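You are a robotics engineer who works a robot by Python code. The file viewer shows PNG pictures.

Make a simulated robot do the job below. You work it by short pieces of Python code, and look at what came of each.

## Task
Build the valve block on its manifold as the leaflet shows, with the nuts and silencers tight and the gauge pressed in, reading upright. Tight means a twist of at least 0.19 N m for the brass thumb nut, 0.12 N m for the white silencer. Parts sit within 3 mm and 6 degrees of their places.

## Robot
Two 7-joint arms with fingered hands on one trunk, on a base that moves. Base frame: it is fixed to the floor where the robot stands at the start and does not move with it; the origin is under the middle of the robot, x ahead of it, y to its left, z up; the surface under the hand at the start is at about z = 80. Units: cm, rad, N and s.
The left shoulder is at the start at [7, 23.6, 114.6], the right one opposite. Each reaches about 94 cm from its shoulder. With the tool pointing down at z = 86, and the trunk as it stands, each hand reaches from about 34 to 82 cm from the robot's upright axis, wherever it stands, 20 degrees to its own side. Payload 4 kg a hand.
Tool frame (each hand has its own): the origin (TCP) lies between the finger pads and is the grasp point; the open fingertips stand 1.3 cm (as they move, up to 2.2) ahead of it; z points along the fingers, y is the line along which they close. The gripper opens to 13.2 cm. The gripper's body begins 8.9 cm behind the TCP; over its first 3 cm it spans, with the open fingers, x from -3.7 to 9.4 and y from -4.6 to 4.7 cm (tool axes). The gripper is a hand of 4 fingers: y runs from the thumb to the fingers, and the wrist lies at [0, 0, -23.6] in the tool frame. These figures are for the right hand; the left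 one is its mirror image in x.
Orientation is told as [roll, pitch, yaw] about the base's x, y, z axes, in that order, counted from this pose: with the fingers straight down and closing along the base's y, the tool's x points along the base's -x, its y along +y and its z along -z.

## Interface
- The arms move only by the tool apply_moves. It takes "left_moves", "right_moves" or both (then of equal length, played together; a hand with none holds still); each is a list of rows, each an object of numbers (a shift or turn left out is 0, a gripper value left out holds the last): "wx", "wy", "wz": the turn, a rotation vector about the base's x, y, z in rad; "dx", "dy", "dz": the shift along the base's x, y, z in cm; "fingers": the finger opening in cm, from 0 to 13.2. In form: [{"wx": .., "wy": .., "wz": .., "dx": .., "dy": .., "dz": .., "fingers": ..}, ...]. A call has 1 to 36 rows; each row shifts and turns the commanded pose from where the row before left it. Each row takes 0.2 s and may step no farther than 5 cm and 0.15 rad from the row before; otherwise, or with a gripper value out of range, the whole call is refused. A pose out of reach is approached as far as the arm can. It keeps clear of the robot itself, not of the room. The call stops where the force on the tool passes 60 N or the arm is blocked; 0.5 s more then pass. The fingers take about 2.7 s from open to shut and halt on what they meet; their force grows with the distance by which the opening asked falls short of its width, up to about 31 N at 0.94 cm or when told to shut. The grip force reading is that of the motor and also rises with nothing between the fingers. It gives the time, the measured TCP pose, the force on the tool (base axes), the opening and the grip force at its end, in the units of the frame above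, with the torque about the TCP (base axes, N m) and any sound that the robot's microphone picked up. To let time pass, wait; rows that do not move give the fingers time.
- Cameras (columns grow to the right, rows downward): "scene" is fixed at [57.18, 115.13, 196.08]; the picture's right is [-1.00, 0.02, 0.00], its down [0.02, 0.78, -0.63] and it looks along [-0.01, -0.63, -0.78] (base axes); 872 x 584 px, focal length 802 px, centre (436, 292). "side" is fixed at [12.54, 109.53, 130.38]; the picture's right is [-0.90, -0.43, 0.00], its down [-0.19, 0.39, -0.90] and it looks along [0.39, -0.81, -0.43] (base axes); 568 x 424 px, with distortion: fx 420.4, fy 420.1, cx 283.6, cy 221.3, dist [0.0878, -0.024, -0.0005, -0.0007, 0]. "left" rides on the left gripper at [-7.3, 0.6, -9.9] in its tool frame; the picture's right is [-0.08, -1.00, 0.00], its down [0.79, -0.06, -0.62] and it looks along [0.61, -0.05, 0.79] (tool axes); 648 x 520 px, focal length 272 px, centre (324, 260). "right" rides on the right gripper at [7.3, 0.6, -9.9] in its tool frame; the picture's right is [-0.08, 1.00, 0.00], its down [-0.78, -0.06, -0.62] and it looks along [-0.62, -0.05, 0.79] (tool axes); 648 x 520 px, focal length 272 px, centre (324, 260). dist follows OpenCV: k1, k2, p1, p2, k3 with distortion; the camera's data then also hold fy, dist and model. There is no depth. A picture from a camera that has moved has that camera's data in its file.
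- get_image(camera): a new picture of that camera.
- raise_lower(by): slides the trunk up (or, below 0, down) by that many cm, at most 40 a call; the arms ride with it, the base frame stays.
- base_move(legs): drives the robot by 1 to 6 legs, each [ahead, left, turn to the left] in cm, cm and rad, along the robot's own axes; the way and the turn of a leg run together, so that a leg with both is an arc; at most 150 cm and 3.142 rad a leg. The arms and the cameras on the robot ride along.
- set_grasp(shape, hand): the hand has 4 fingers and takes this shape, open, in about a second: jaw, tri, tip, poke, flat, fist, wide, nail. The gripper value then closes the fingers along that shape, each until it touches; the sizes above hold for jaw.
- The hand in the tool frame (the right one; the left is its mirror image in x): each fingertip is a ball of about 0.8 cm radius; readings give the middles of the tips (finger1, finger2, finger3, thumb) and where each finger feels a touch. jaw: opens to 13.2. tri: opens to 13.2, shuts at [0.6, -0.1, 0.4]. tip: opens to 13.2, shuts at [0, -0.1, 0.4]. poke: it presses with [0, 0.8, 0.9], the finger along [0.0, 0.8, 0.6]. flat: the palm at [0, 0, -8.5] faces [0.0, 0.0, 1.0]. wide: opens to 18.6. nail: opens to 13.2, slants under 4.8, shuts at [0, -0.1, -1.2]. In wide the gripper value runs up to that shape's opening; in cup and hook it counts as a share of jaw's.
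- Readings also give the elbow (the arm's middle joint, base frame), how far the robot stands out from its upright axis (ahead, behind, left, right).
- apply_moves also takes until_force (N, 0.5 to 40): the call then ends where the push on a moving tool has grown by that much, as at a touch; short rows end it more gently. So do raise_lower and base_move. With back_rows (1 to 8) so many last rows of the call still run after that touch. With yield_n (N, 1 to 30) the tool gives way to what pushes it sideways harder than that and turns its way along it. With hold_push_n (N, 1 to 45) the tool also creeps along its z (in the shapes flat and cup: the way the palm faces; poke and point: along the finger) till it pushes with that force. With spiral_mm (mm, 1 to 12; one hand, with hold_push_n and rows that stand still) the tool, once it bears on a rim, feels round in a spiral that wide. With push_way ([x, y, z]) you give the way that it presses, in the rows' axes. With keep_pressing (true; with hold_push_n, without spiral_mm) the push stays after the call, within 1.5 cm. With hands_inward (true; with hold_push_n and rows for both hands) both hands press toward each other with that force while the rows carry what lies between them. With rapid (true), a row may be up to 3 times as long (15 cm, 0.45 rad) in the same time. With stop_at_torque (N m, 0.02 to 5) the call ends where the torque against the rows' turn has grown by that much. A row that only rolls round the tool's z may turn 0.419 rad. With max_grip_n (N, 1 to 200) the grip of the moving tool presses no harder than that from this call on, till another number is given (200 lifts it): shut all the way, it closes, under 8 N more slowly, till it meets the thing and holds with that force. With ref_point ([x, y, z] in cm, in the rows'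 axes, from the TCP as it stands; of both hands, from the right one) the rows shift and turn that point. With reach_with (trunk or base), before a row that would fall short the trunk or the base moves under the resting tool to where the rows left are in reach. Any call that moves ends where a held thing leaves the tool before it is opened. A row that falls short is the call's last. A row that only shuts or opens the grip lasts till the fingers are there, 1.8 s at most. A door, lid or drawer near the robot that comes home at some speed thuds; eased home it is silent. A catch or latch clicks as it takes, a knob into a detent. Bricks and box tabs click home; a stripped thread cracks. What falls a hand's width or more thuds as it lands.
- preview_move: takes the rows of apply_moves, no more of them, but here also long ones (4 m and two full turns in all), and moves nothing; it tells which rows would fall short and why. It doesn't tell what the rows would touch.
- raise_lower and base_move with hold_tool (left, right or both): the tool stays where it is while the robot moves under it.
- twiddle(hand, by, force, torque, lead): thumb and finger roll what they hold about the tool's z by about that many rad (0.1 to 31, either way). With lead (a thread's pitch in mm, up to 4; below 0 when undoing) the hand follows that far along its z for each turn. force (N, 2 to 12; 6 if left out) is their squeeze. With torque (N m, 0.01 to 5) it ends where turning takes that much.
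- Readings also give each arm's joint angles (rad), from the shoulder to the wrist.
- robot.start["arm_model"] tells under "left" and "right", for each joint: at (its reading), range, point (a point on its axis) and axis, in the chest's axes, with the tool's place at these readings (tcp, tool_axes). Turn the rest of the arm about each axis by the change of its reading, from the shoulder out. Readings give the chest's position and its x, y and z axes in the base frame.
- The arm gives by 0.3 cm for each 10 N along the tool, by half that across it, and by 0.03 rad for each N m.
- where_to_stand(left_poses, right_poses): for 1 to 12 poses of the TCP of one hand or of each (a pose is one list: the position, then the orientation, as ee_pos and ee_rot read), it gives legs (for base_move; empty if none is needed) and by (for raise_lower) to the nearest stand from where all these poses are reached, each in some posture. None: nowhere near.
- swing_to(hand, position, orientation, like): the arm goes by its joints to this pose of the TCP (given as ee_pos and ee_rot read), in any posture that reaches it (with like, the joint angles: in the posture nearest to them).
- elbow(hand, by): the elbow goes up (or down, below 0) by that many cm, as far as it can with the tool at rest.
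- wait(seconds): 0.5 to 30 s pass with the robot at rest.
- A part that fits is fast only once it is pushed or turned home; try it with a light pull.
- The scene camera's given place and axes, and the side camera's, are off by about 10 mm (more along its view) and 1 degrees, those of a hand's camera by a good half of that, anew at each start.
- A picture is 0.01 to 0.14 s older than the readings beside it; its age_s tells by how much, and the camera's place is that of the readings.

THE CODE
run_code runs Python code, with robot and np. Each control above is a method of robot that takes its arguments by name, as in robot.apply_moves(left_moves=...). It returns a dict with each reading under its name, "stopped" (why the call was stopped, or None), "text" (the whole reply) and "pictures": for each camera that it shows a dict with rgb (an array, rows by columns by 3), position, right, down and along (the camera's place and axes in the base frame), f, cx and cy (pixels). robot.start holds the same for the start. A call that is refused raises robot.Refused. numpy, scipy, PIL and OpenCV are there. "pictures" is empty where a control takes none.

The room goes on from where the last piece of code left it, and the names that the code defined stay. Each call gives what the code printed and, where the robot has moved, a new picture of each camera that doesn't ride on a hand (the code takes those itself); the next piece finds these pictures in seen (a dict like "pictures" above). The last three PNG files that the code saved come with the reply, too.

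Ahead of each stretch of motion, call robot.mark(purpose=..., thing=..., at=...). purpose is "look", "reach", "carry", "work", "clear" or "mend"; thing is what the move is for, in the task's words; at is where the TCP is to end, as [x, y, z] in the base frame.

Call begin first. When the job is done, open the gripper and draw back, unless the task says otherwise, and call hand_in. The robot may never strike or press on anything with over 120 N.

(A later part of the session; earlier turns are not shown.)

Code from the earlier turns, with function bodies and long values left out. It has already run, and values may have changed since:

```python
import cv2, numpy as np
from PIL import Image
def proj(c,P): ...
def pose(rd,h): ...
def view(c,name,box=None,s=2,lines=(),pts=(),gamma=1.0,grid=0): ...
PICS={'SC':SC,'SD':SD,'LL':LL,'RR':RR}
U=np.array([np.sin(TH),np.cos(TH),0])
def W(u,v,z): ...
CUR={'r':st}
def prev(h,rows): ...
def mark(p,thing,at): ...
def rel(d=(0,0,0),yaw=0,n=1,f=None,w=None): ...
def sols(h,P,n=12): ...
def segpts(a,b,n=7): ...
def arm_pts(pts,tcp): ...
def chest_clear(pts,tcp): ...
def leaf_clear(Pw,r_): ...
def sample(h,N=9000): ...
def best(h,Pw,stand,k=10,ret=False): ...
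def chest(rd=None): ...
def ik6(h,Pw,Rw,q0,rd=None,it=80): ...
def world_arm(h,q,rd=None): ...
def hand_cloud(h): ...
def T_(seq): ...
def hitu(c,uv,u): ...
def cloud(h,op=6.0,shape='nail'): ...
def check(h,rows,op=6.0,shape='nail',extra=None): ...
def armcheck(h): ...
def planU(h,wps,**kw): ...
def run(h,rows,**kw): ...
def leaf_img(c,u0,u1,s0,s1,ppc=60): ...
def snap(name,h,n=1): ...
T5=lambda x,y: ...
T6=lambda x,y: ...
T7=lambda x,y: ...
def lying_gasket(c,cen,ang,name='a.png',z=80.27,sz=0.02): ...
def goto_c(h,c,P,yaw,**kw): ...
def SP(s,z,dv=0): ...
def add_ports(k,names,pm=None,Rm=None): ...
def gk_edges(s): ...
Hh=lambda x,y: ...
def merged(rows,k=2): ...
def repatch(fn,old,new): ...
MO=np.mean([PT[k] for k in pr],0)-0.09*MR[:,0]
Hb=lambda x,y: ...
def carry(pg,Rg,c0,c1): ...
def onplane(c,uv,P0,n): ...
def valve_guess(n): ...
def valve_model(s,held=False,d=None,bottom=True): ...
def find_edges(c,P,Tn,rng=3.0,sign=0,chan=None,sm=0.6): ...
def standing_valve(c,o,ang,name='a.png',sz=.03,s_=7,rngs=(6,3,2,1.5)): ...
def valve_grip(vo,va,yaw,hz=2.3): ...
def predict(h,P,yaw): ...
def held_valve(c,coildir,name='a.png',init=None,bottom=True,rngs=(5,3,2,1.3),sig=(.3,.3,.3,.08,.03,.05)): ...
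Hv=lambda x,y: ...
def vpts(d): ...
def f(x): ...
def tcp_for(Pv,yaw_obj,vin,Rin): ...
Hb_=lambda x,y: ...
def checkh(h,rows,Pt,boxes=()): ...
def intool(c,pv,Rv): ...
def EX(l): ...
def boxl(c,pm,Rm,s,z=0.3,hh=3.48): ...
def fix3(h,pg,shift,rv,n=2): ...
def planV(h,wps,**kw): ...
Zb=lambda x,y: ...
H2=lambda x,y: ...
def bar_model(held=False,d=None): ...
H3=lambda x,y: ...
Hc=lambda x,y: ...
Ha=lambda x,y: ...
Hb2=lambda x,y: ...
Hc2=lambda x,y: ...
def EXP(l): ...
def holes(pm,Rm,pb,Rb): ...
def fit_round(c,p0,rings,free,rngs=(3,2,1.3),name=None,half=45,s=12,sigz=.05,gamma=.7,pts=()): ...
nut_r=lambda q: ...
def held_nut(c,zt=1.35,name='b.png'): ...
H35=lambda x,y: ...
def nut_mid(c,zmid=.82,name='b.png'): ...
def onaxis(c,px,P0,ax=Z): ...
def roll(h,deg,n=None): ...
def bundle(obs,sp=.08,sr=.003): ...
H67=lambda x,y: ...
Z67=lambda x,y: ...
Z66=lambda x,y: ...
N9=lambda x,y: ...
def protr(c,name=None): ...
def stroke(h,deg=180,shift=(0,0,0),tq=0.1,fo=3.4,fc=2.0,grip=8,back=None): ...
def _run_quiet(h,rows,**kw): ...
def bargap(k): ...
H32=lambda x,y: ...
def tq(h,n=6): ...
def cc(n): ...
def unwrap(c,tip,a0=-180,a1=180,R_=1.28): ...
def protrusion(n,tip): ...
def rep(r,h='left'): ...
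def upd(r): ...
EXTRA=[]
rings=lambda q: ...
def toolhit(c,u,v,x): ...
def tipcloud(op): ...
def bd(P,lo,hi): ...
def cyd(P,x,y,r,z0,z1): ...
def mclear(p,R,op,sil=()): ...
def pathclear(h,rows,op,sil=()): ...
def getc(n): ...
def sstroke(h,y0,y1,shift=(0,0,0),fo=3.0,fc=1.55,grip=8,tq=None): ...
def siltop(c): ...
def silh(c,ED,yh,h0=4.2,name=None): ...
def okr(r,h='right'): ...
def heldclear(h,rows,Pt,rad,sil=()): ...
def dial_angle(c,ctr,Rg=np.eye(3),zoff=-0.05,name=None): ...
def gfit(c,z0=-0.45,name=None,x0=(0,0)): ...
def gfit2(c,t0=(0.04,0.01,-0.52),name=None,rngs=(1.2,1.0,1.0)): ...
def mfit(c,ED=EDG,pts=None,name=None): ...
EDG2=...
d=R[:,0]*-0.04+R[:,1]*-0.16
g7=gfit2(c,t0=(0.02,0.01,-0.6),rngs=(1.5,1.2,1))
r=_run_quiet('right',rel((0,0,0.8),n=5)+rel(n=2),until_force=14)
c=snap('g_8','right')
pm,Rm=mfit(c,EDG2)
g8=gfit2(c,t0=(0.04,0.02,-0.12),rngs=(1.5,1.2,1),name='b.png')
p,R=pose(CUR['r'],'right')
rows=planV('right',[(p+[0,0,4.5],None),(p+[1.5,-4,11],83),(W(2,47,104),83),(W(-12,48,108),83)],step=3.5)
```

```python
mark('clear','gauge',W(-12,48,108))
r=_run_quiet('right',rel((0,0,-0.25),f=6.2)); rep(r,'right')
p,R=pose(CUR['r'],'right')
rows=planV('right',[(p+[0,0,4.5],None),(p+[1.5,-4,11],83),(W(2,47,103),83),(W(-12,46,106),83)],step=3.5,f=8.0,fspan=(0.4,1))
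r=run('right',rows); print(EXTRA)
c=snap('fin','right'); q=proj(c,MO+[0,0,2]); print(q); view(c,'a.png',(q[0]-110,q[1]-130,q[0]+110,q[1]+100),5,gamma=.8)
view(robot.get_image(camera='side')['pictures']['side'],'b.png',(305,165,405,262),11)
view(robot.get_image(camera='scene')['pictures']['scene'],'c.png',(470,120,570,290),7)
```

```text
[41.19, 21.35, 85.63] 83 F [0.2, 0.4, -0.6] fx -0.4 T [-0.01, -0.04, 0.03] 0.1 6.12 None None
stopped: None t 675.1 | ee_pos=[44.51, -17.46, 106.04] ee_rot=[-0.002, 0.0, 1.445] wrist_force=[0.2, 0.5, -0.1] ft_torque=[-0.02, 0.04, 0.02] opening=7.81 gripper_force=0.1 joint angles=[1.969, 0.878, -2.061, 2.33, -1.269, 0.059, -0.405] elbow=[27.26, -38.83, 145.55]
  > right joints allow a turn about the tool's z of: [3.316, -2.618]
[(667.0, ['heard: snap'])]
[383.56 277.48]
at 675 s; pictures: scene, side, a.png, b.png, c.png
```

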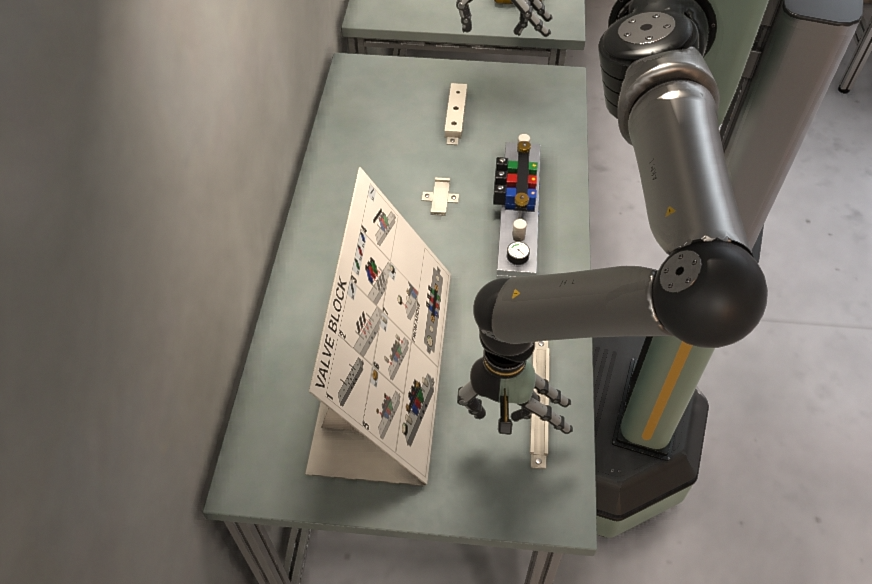

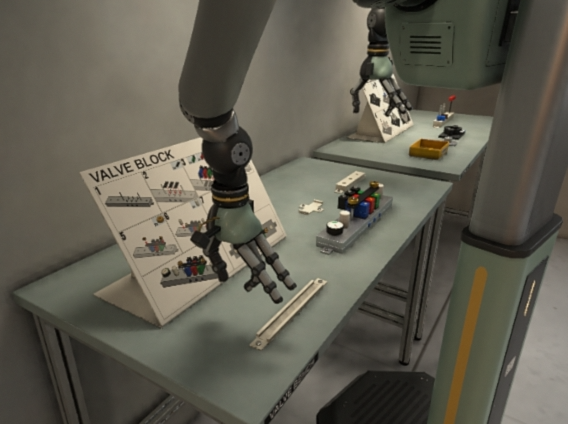

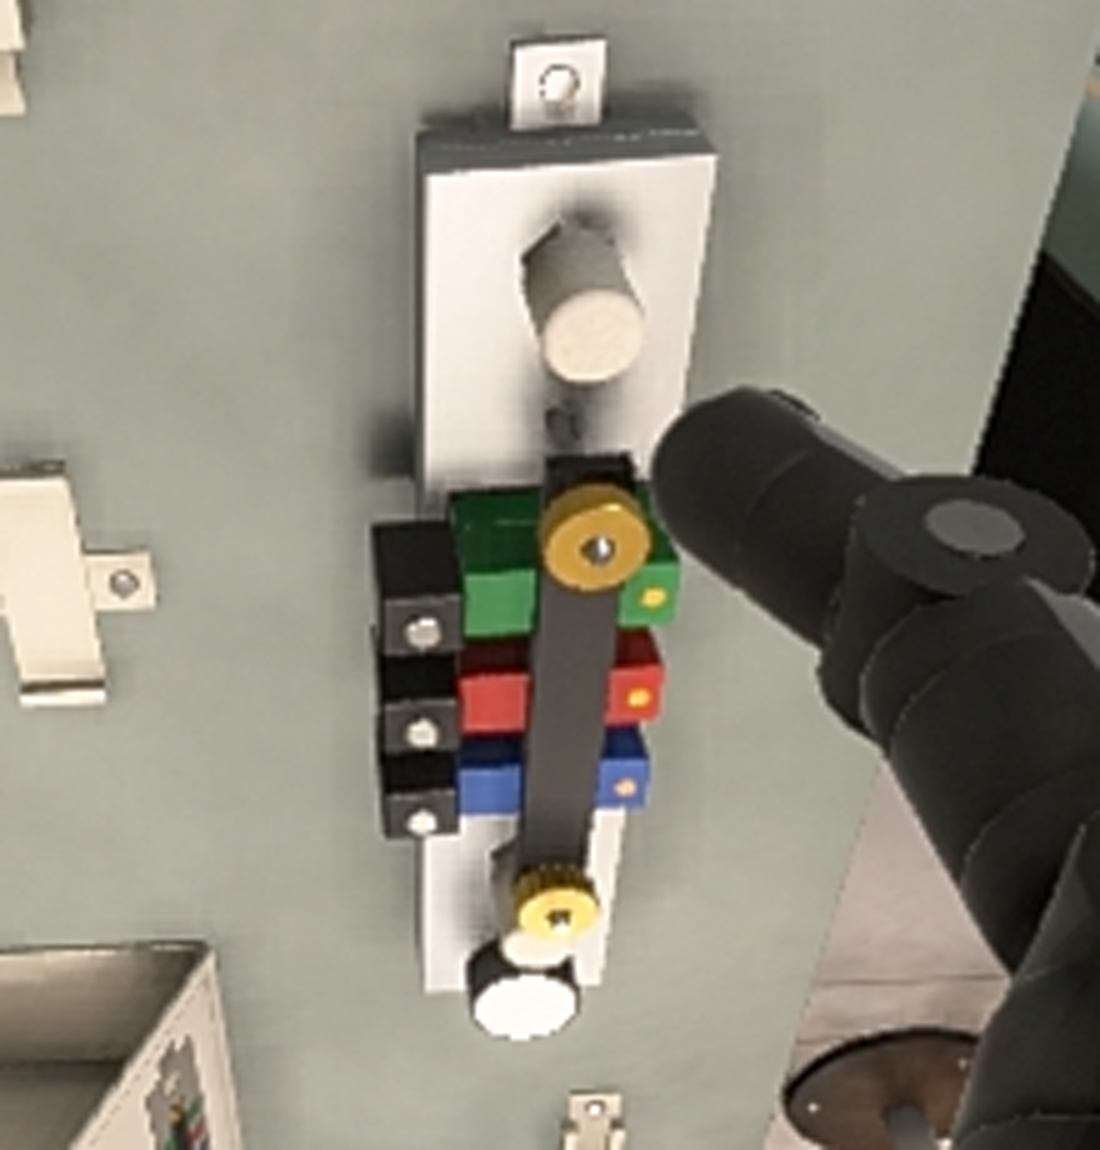

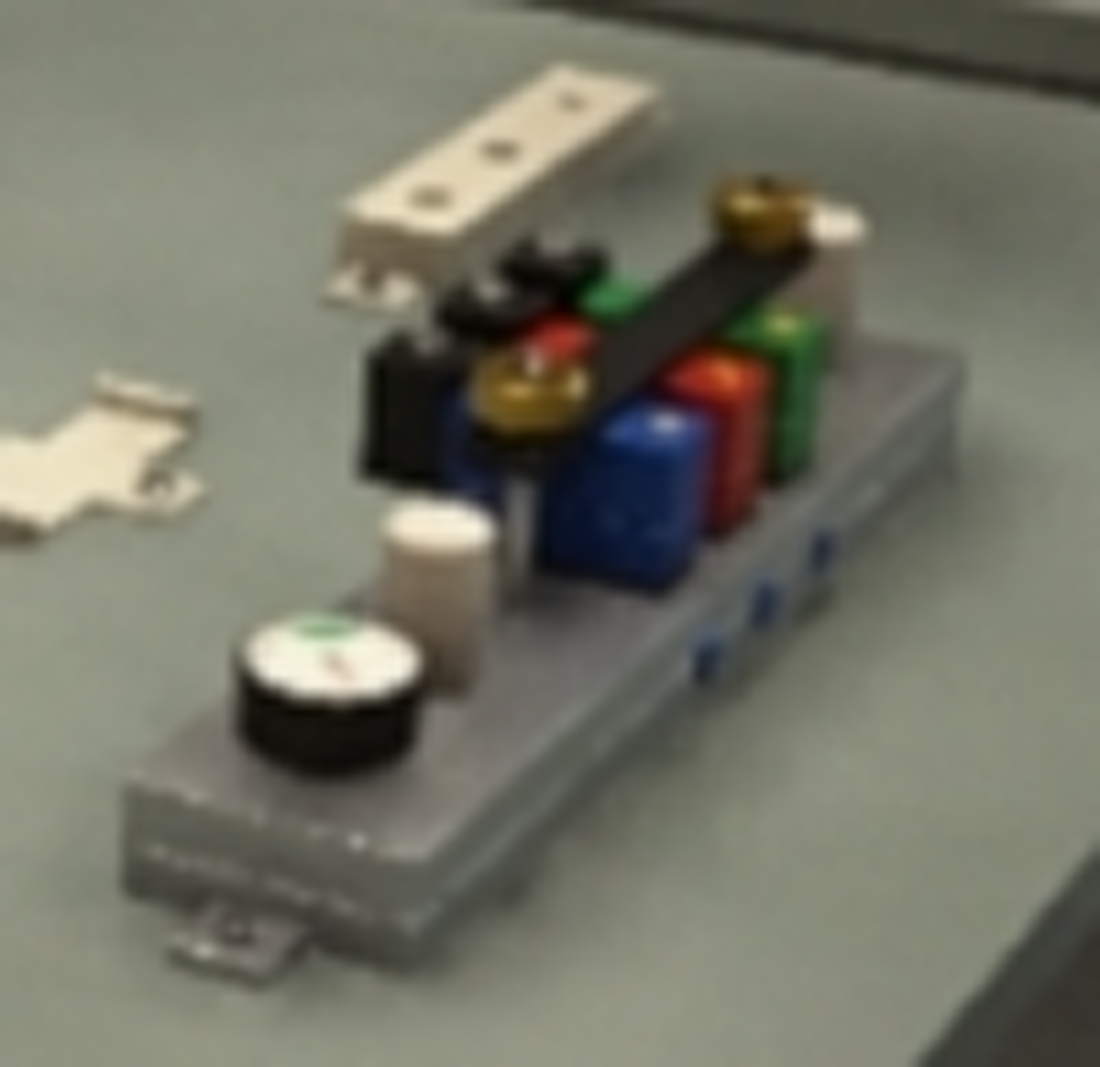

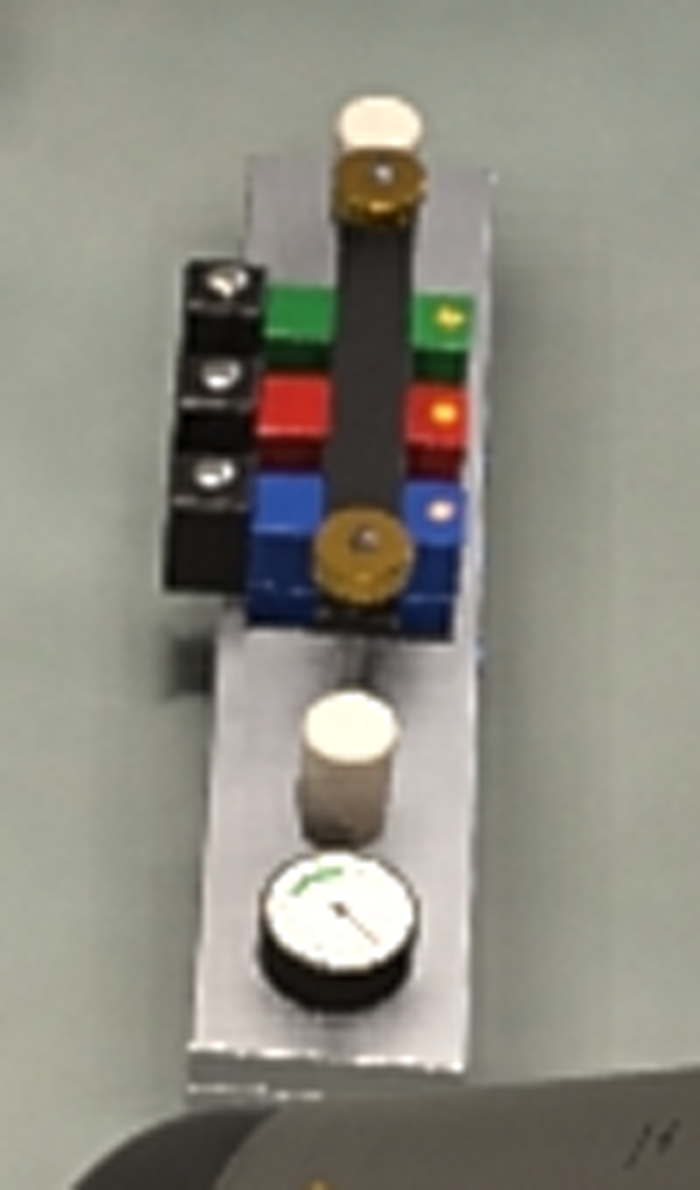

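```python
def leafrect(c,s=28):
    u=np.linspace(70.4,28.3,int(42.1*s)); t=np.linspace(1,0,int(30.3*s))
    P=np.array([[W(uu,50.7+14.9*tt,80+26.4*tt) for uu in (u[0],u[-1])] for tt in (t[0],t[-1])])
    a=np.linspace(0,1,len(u))[None,:,None]; b=np.linspace(0,1,len(t))[:,None,None]
    G=(P[0,0]*(1-a)+P[0,1]*a)*(1-b)+(P[1,0]*(1-a)+P[1,1]*a)*b
    q=proj(c,G.reshape(-1,3)).reshape(len(t),len(u),2).astype(np.float32)
    return cv2.remap(c['rgb'],q[...,0],q[...,1],cv2.INTER_CUBIC)
best=[]
Pf=W(34,55,87.5); nrm=np.cross(U,(W(34,65.6,106.4)-W(34,50.7,80))); nrm/=np.linalg.norm(nrm)
for n in PICS:
    try:
        cx=getc(n) if 'g' in PICS[n] else PICS[n]; d=Pf-cx['position']; z=d@cx['along']; q=proj(cx,Pf)
        if z>0 and 20<q[0]<cx['rgb'].shape[1]-20 and 20<q[1]<cx['rgb'].shape[0]-20: best.append((cx['f']/np.linalg.norm(d)*abs(d@nrm)/np.linalg.norm(d),n))
    except Exception as e: pass
best.sort(reverse=True); print(best[:8])
ims=[leafrect(getc(n) if 'g' in PICS[n] else PICS[n],s=16) for _,n in best[:6]]
Image.fromarray(np.vstack([np.hstack(ims[i:i+2]) for i in (0,2,4)])).save('a.png')
```

```text
[(np.float64(8.773441030385795), 'g_8'), (np.float64(8.719207344035354), 'g_7'), (np.float64(8.713799538178922), 'g_6'), (np.float64(8.653517266196383), 'g_5'), (np.float64(8.566742728975846), 'g_4'), (np.float64(7.303475388158806), 'sB_6'), (np.float64(7.298565366339819), 'sB_7'), (np.float64(7.2807619255257725), 'sB_8')]
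at 675 s; pictures: a.png
```

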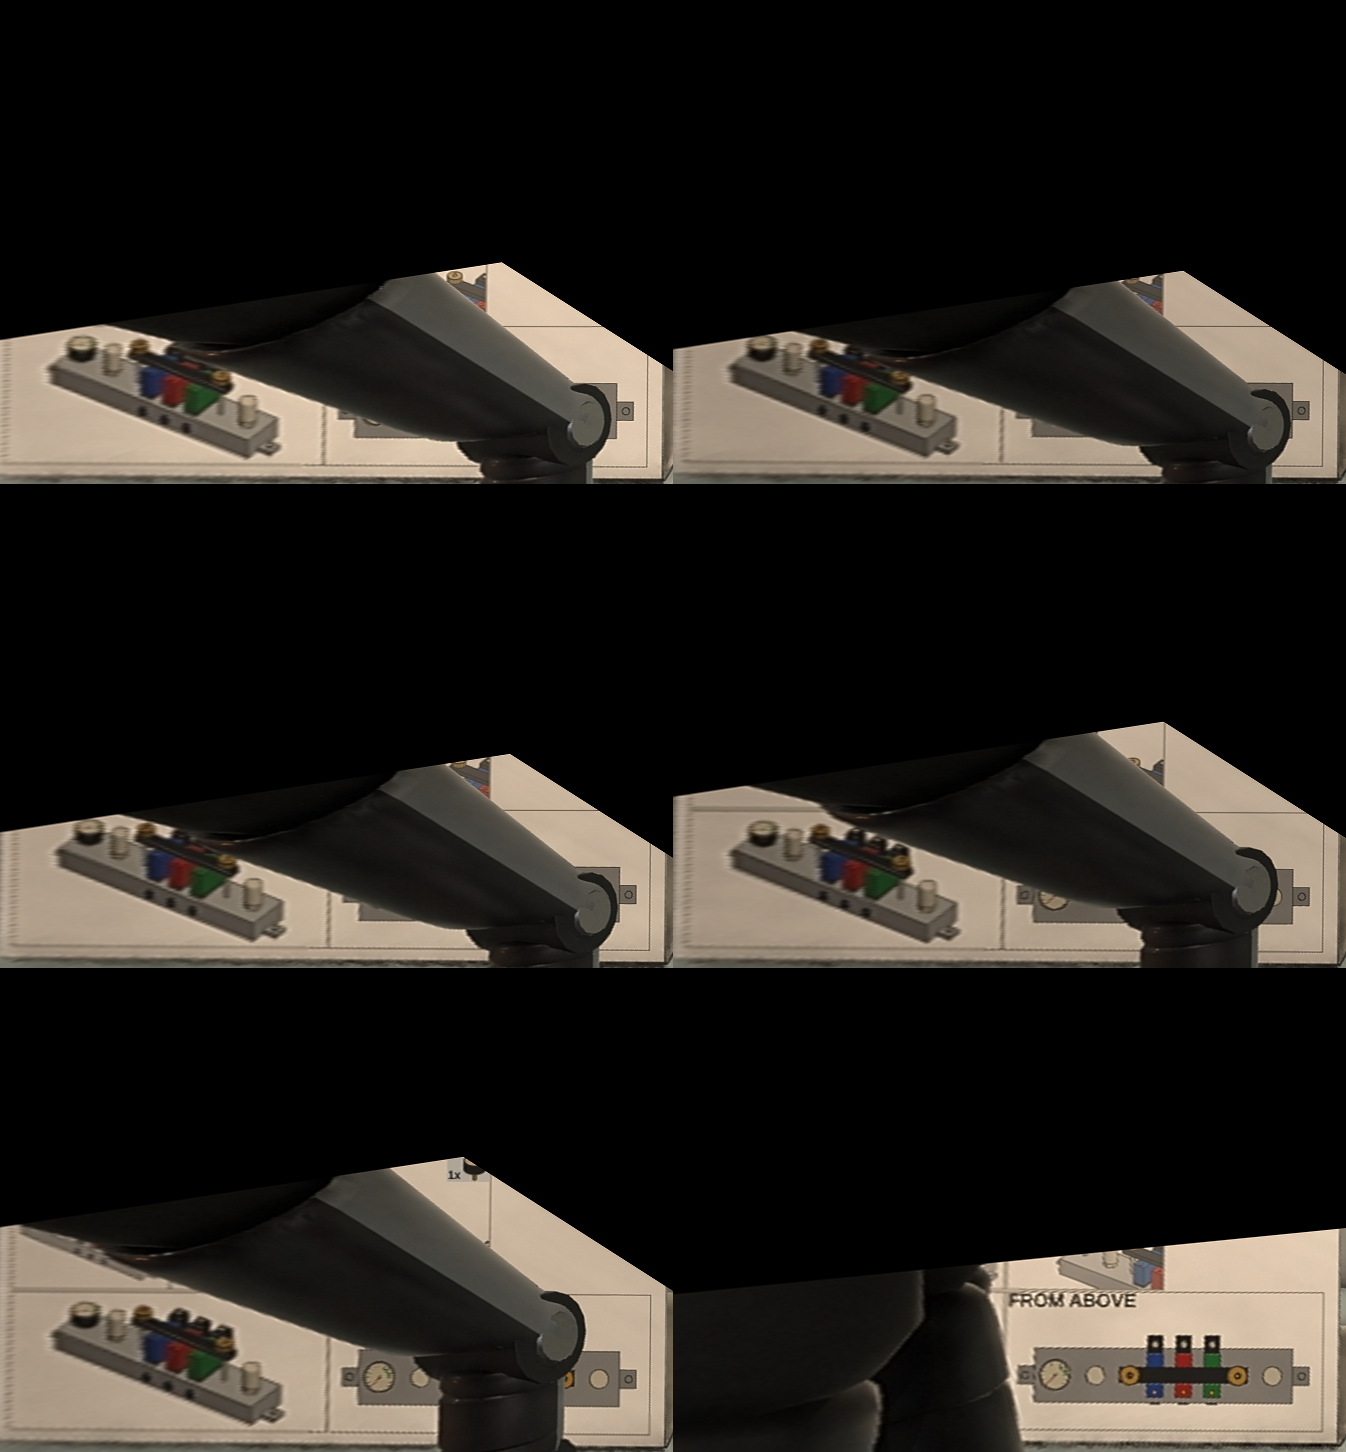

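Request:
hand_in()

```text
Handed in.
```

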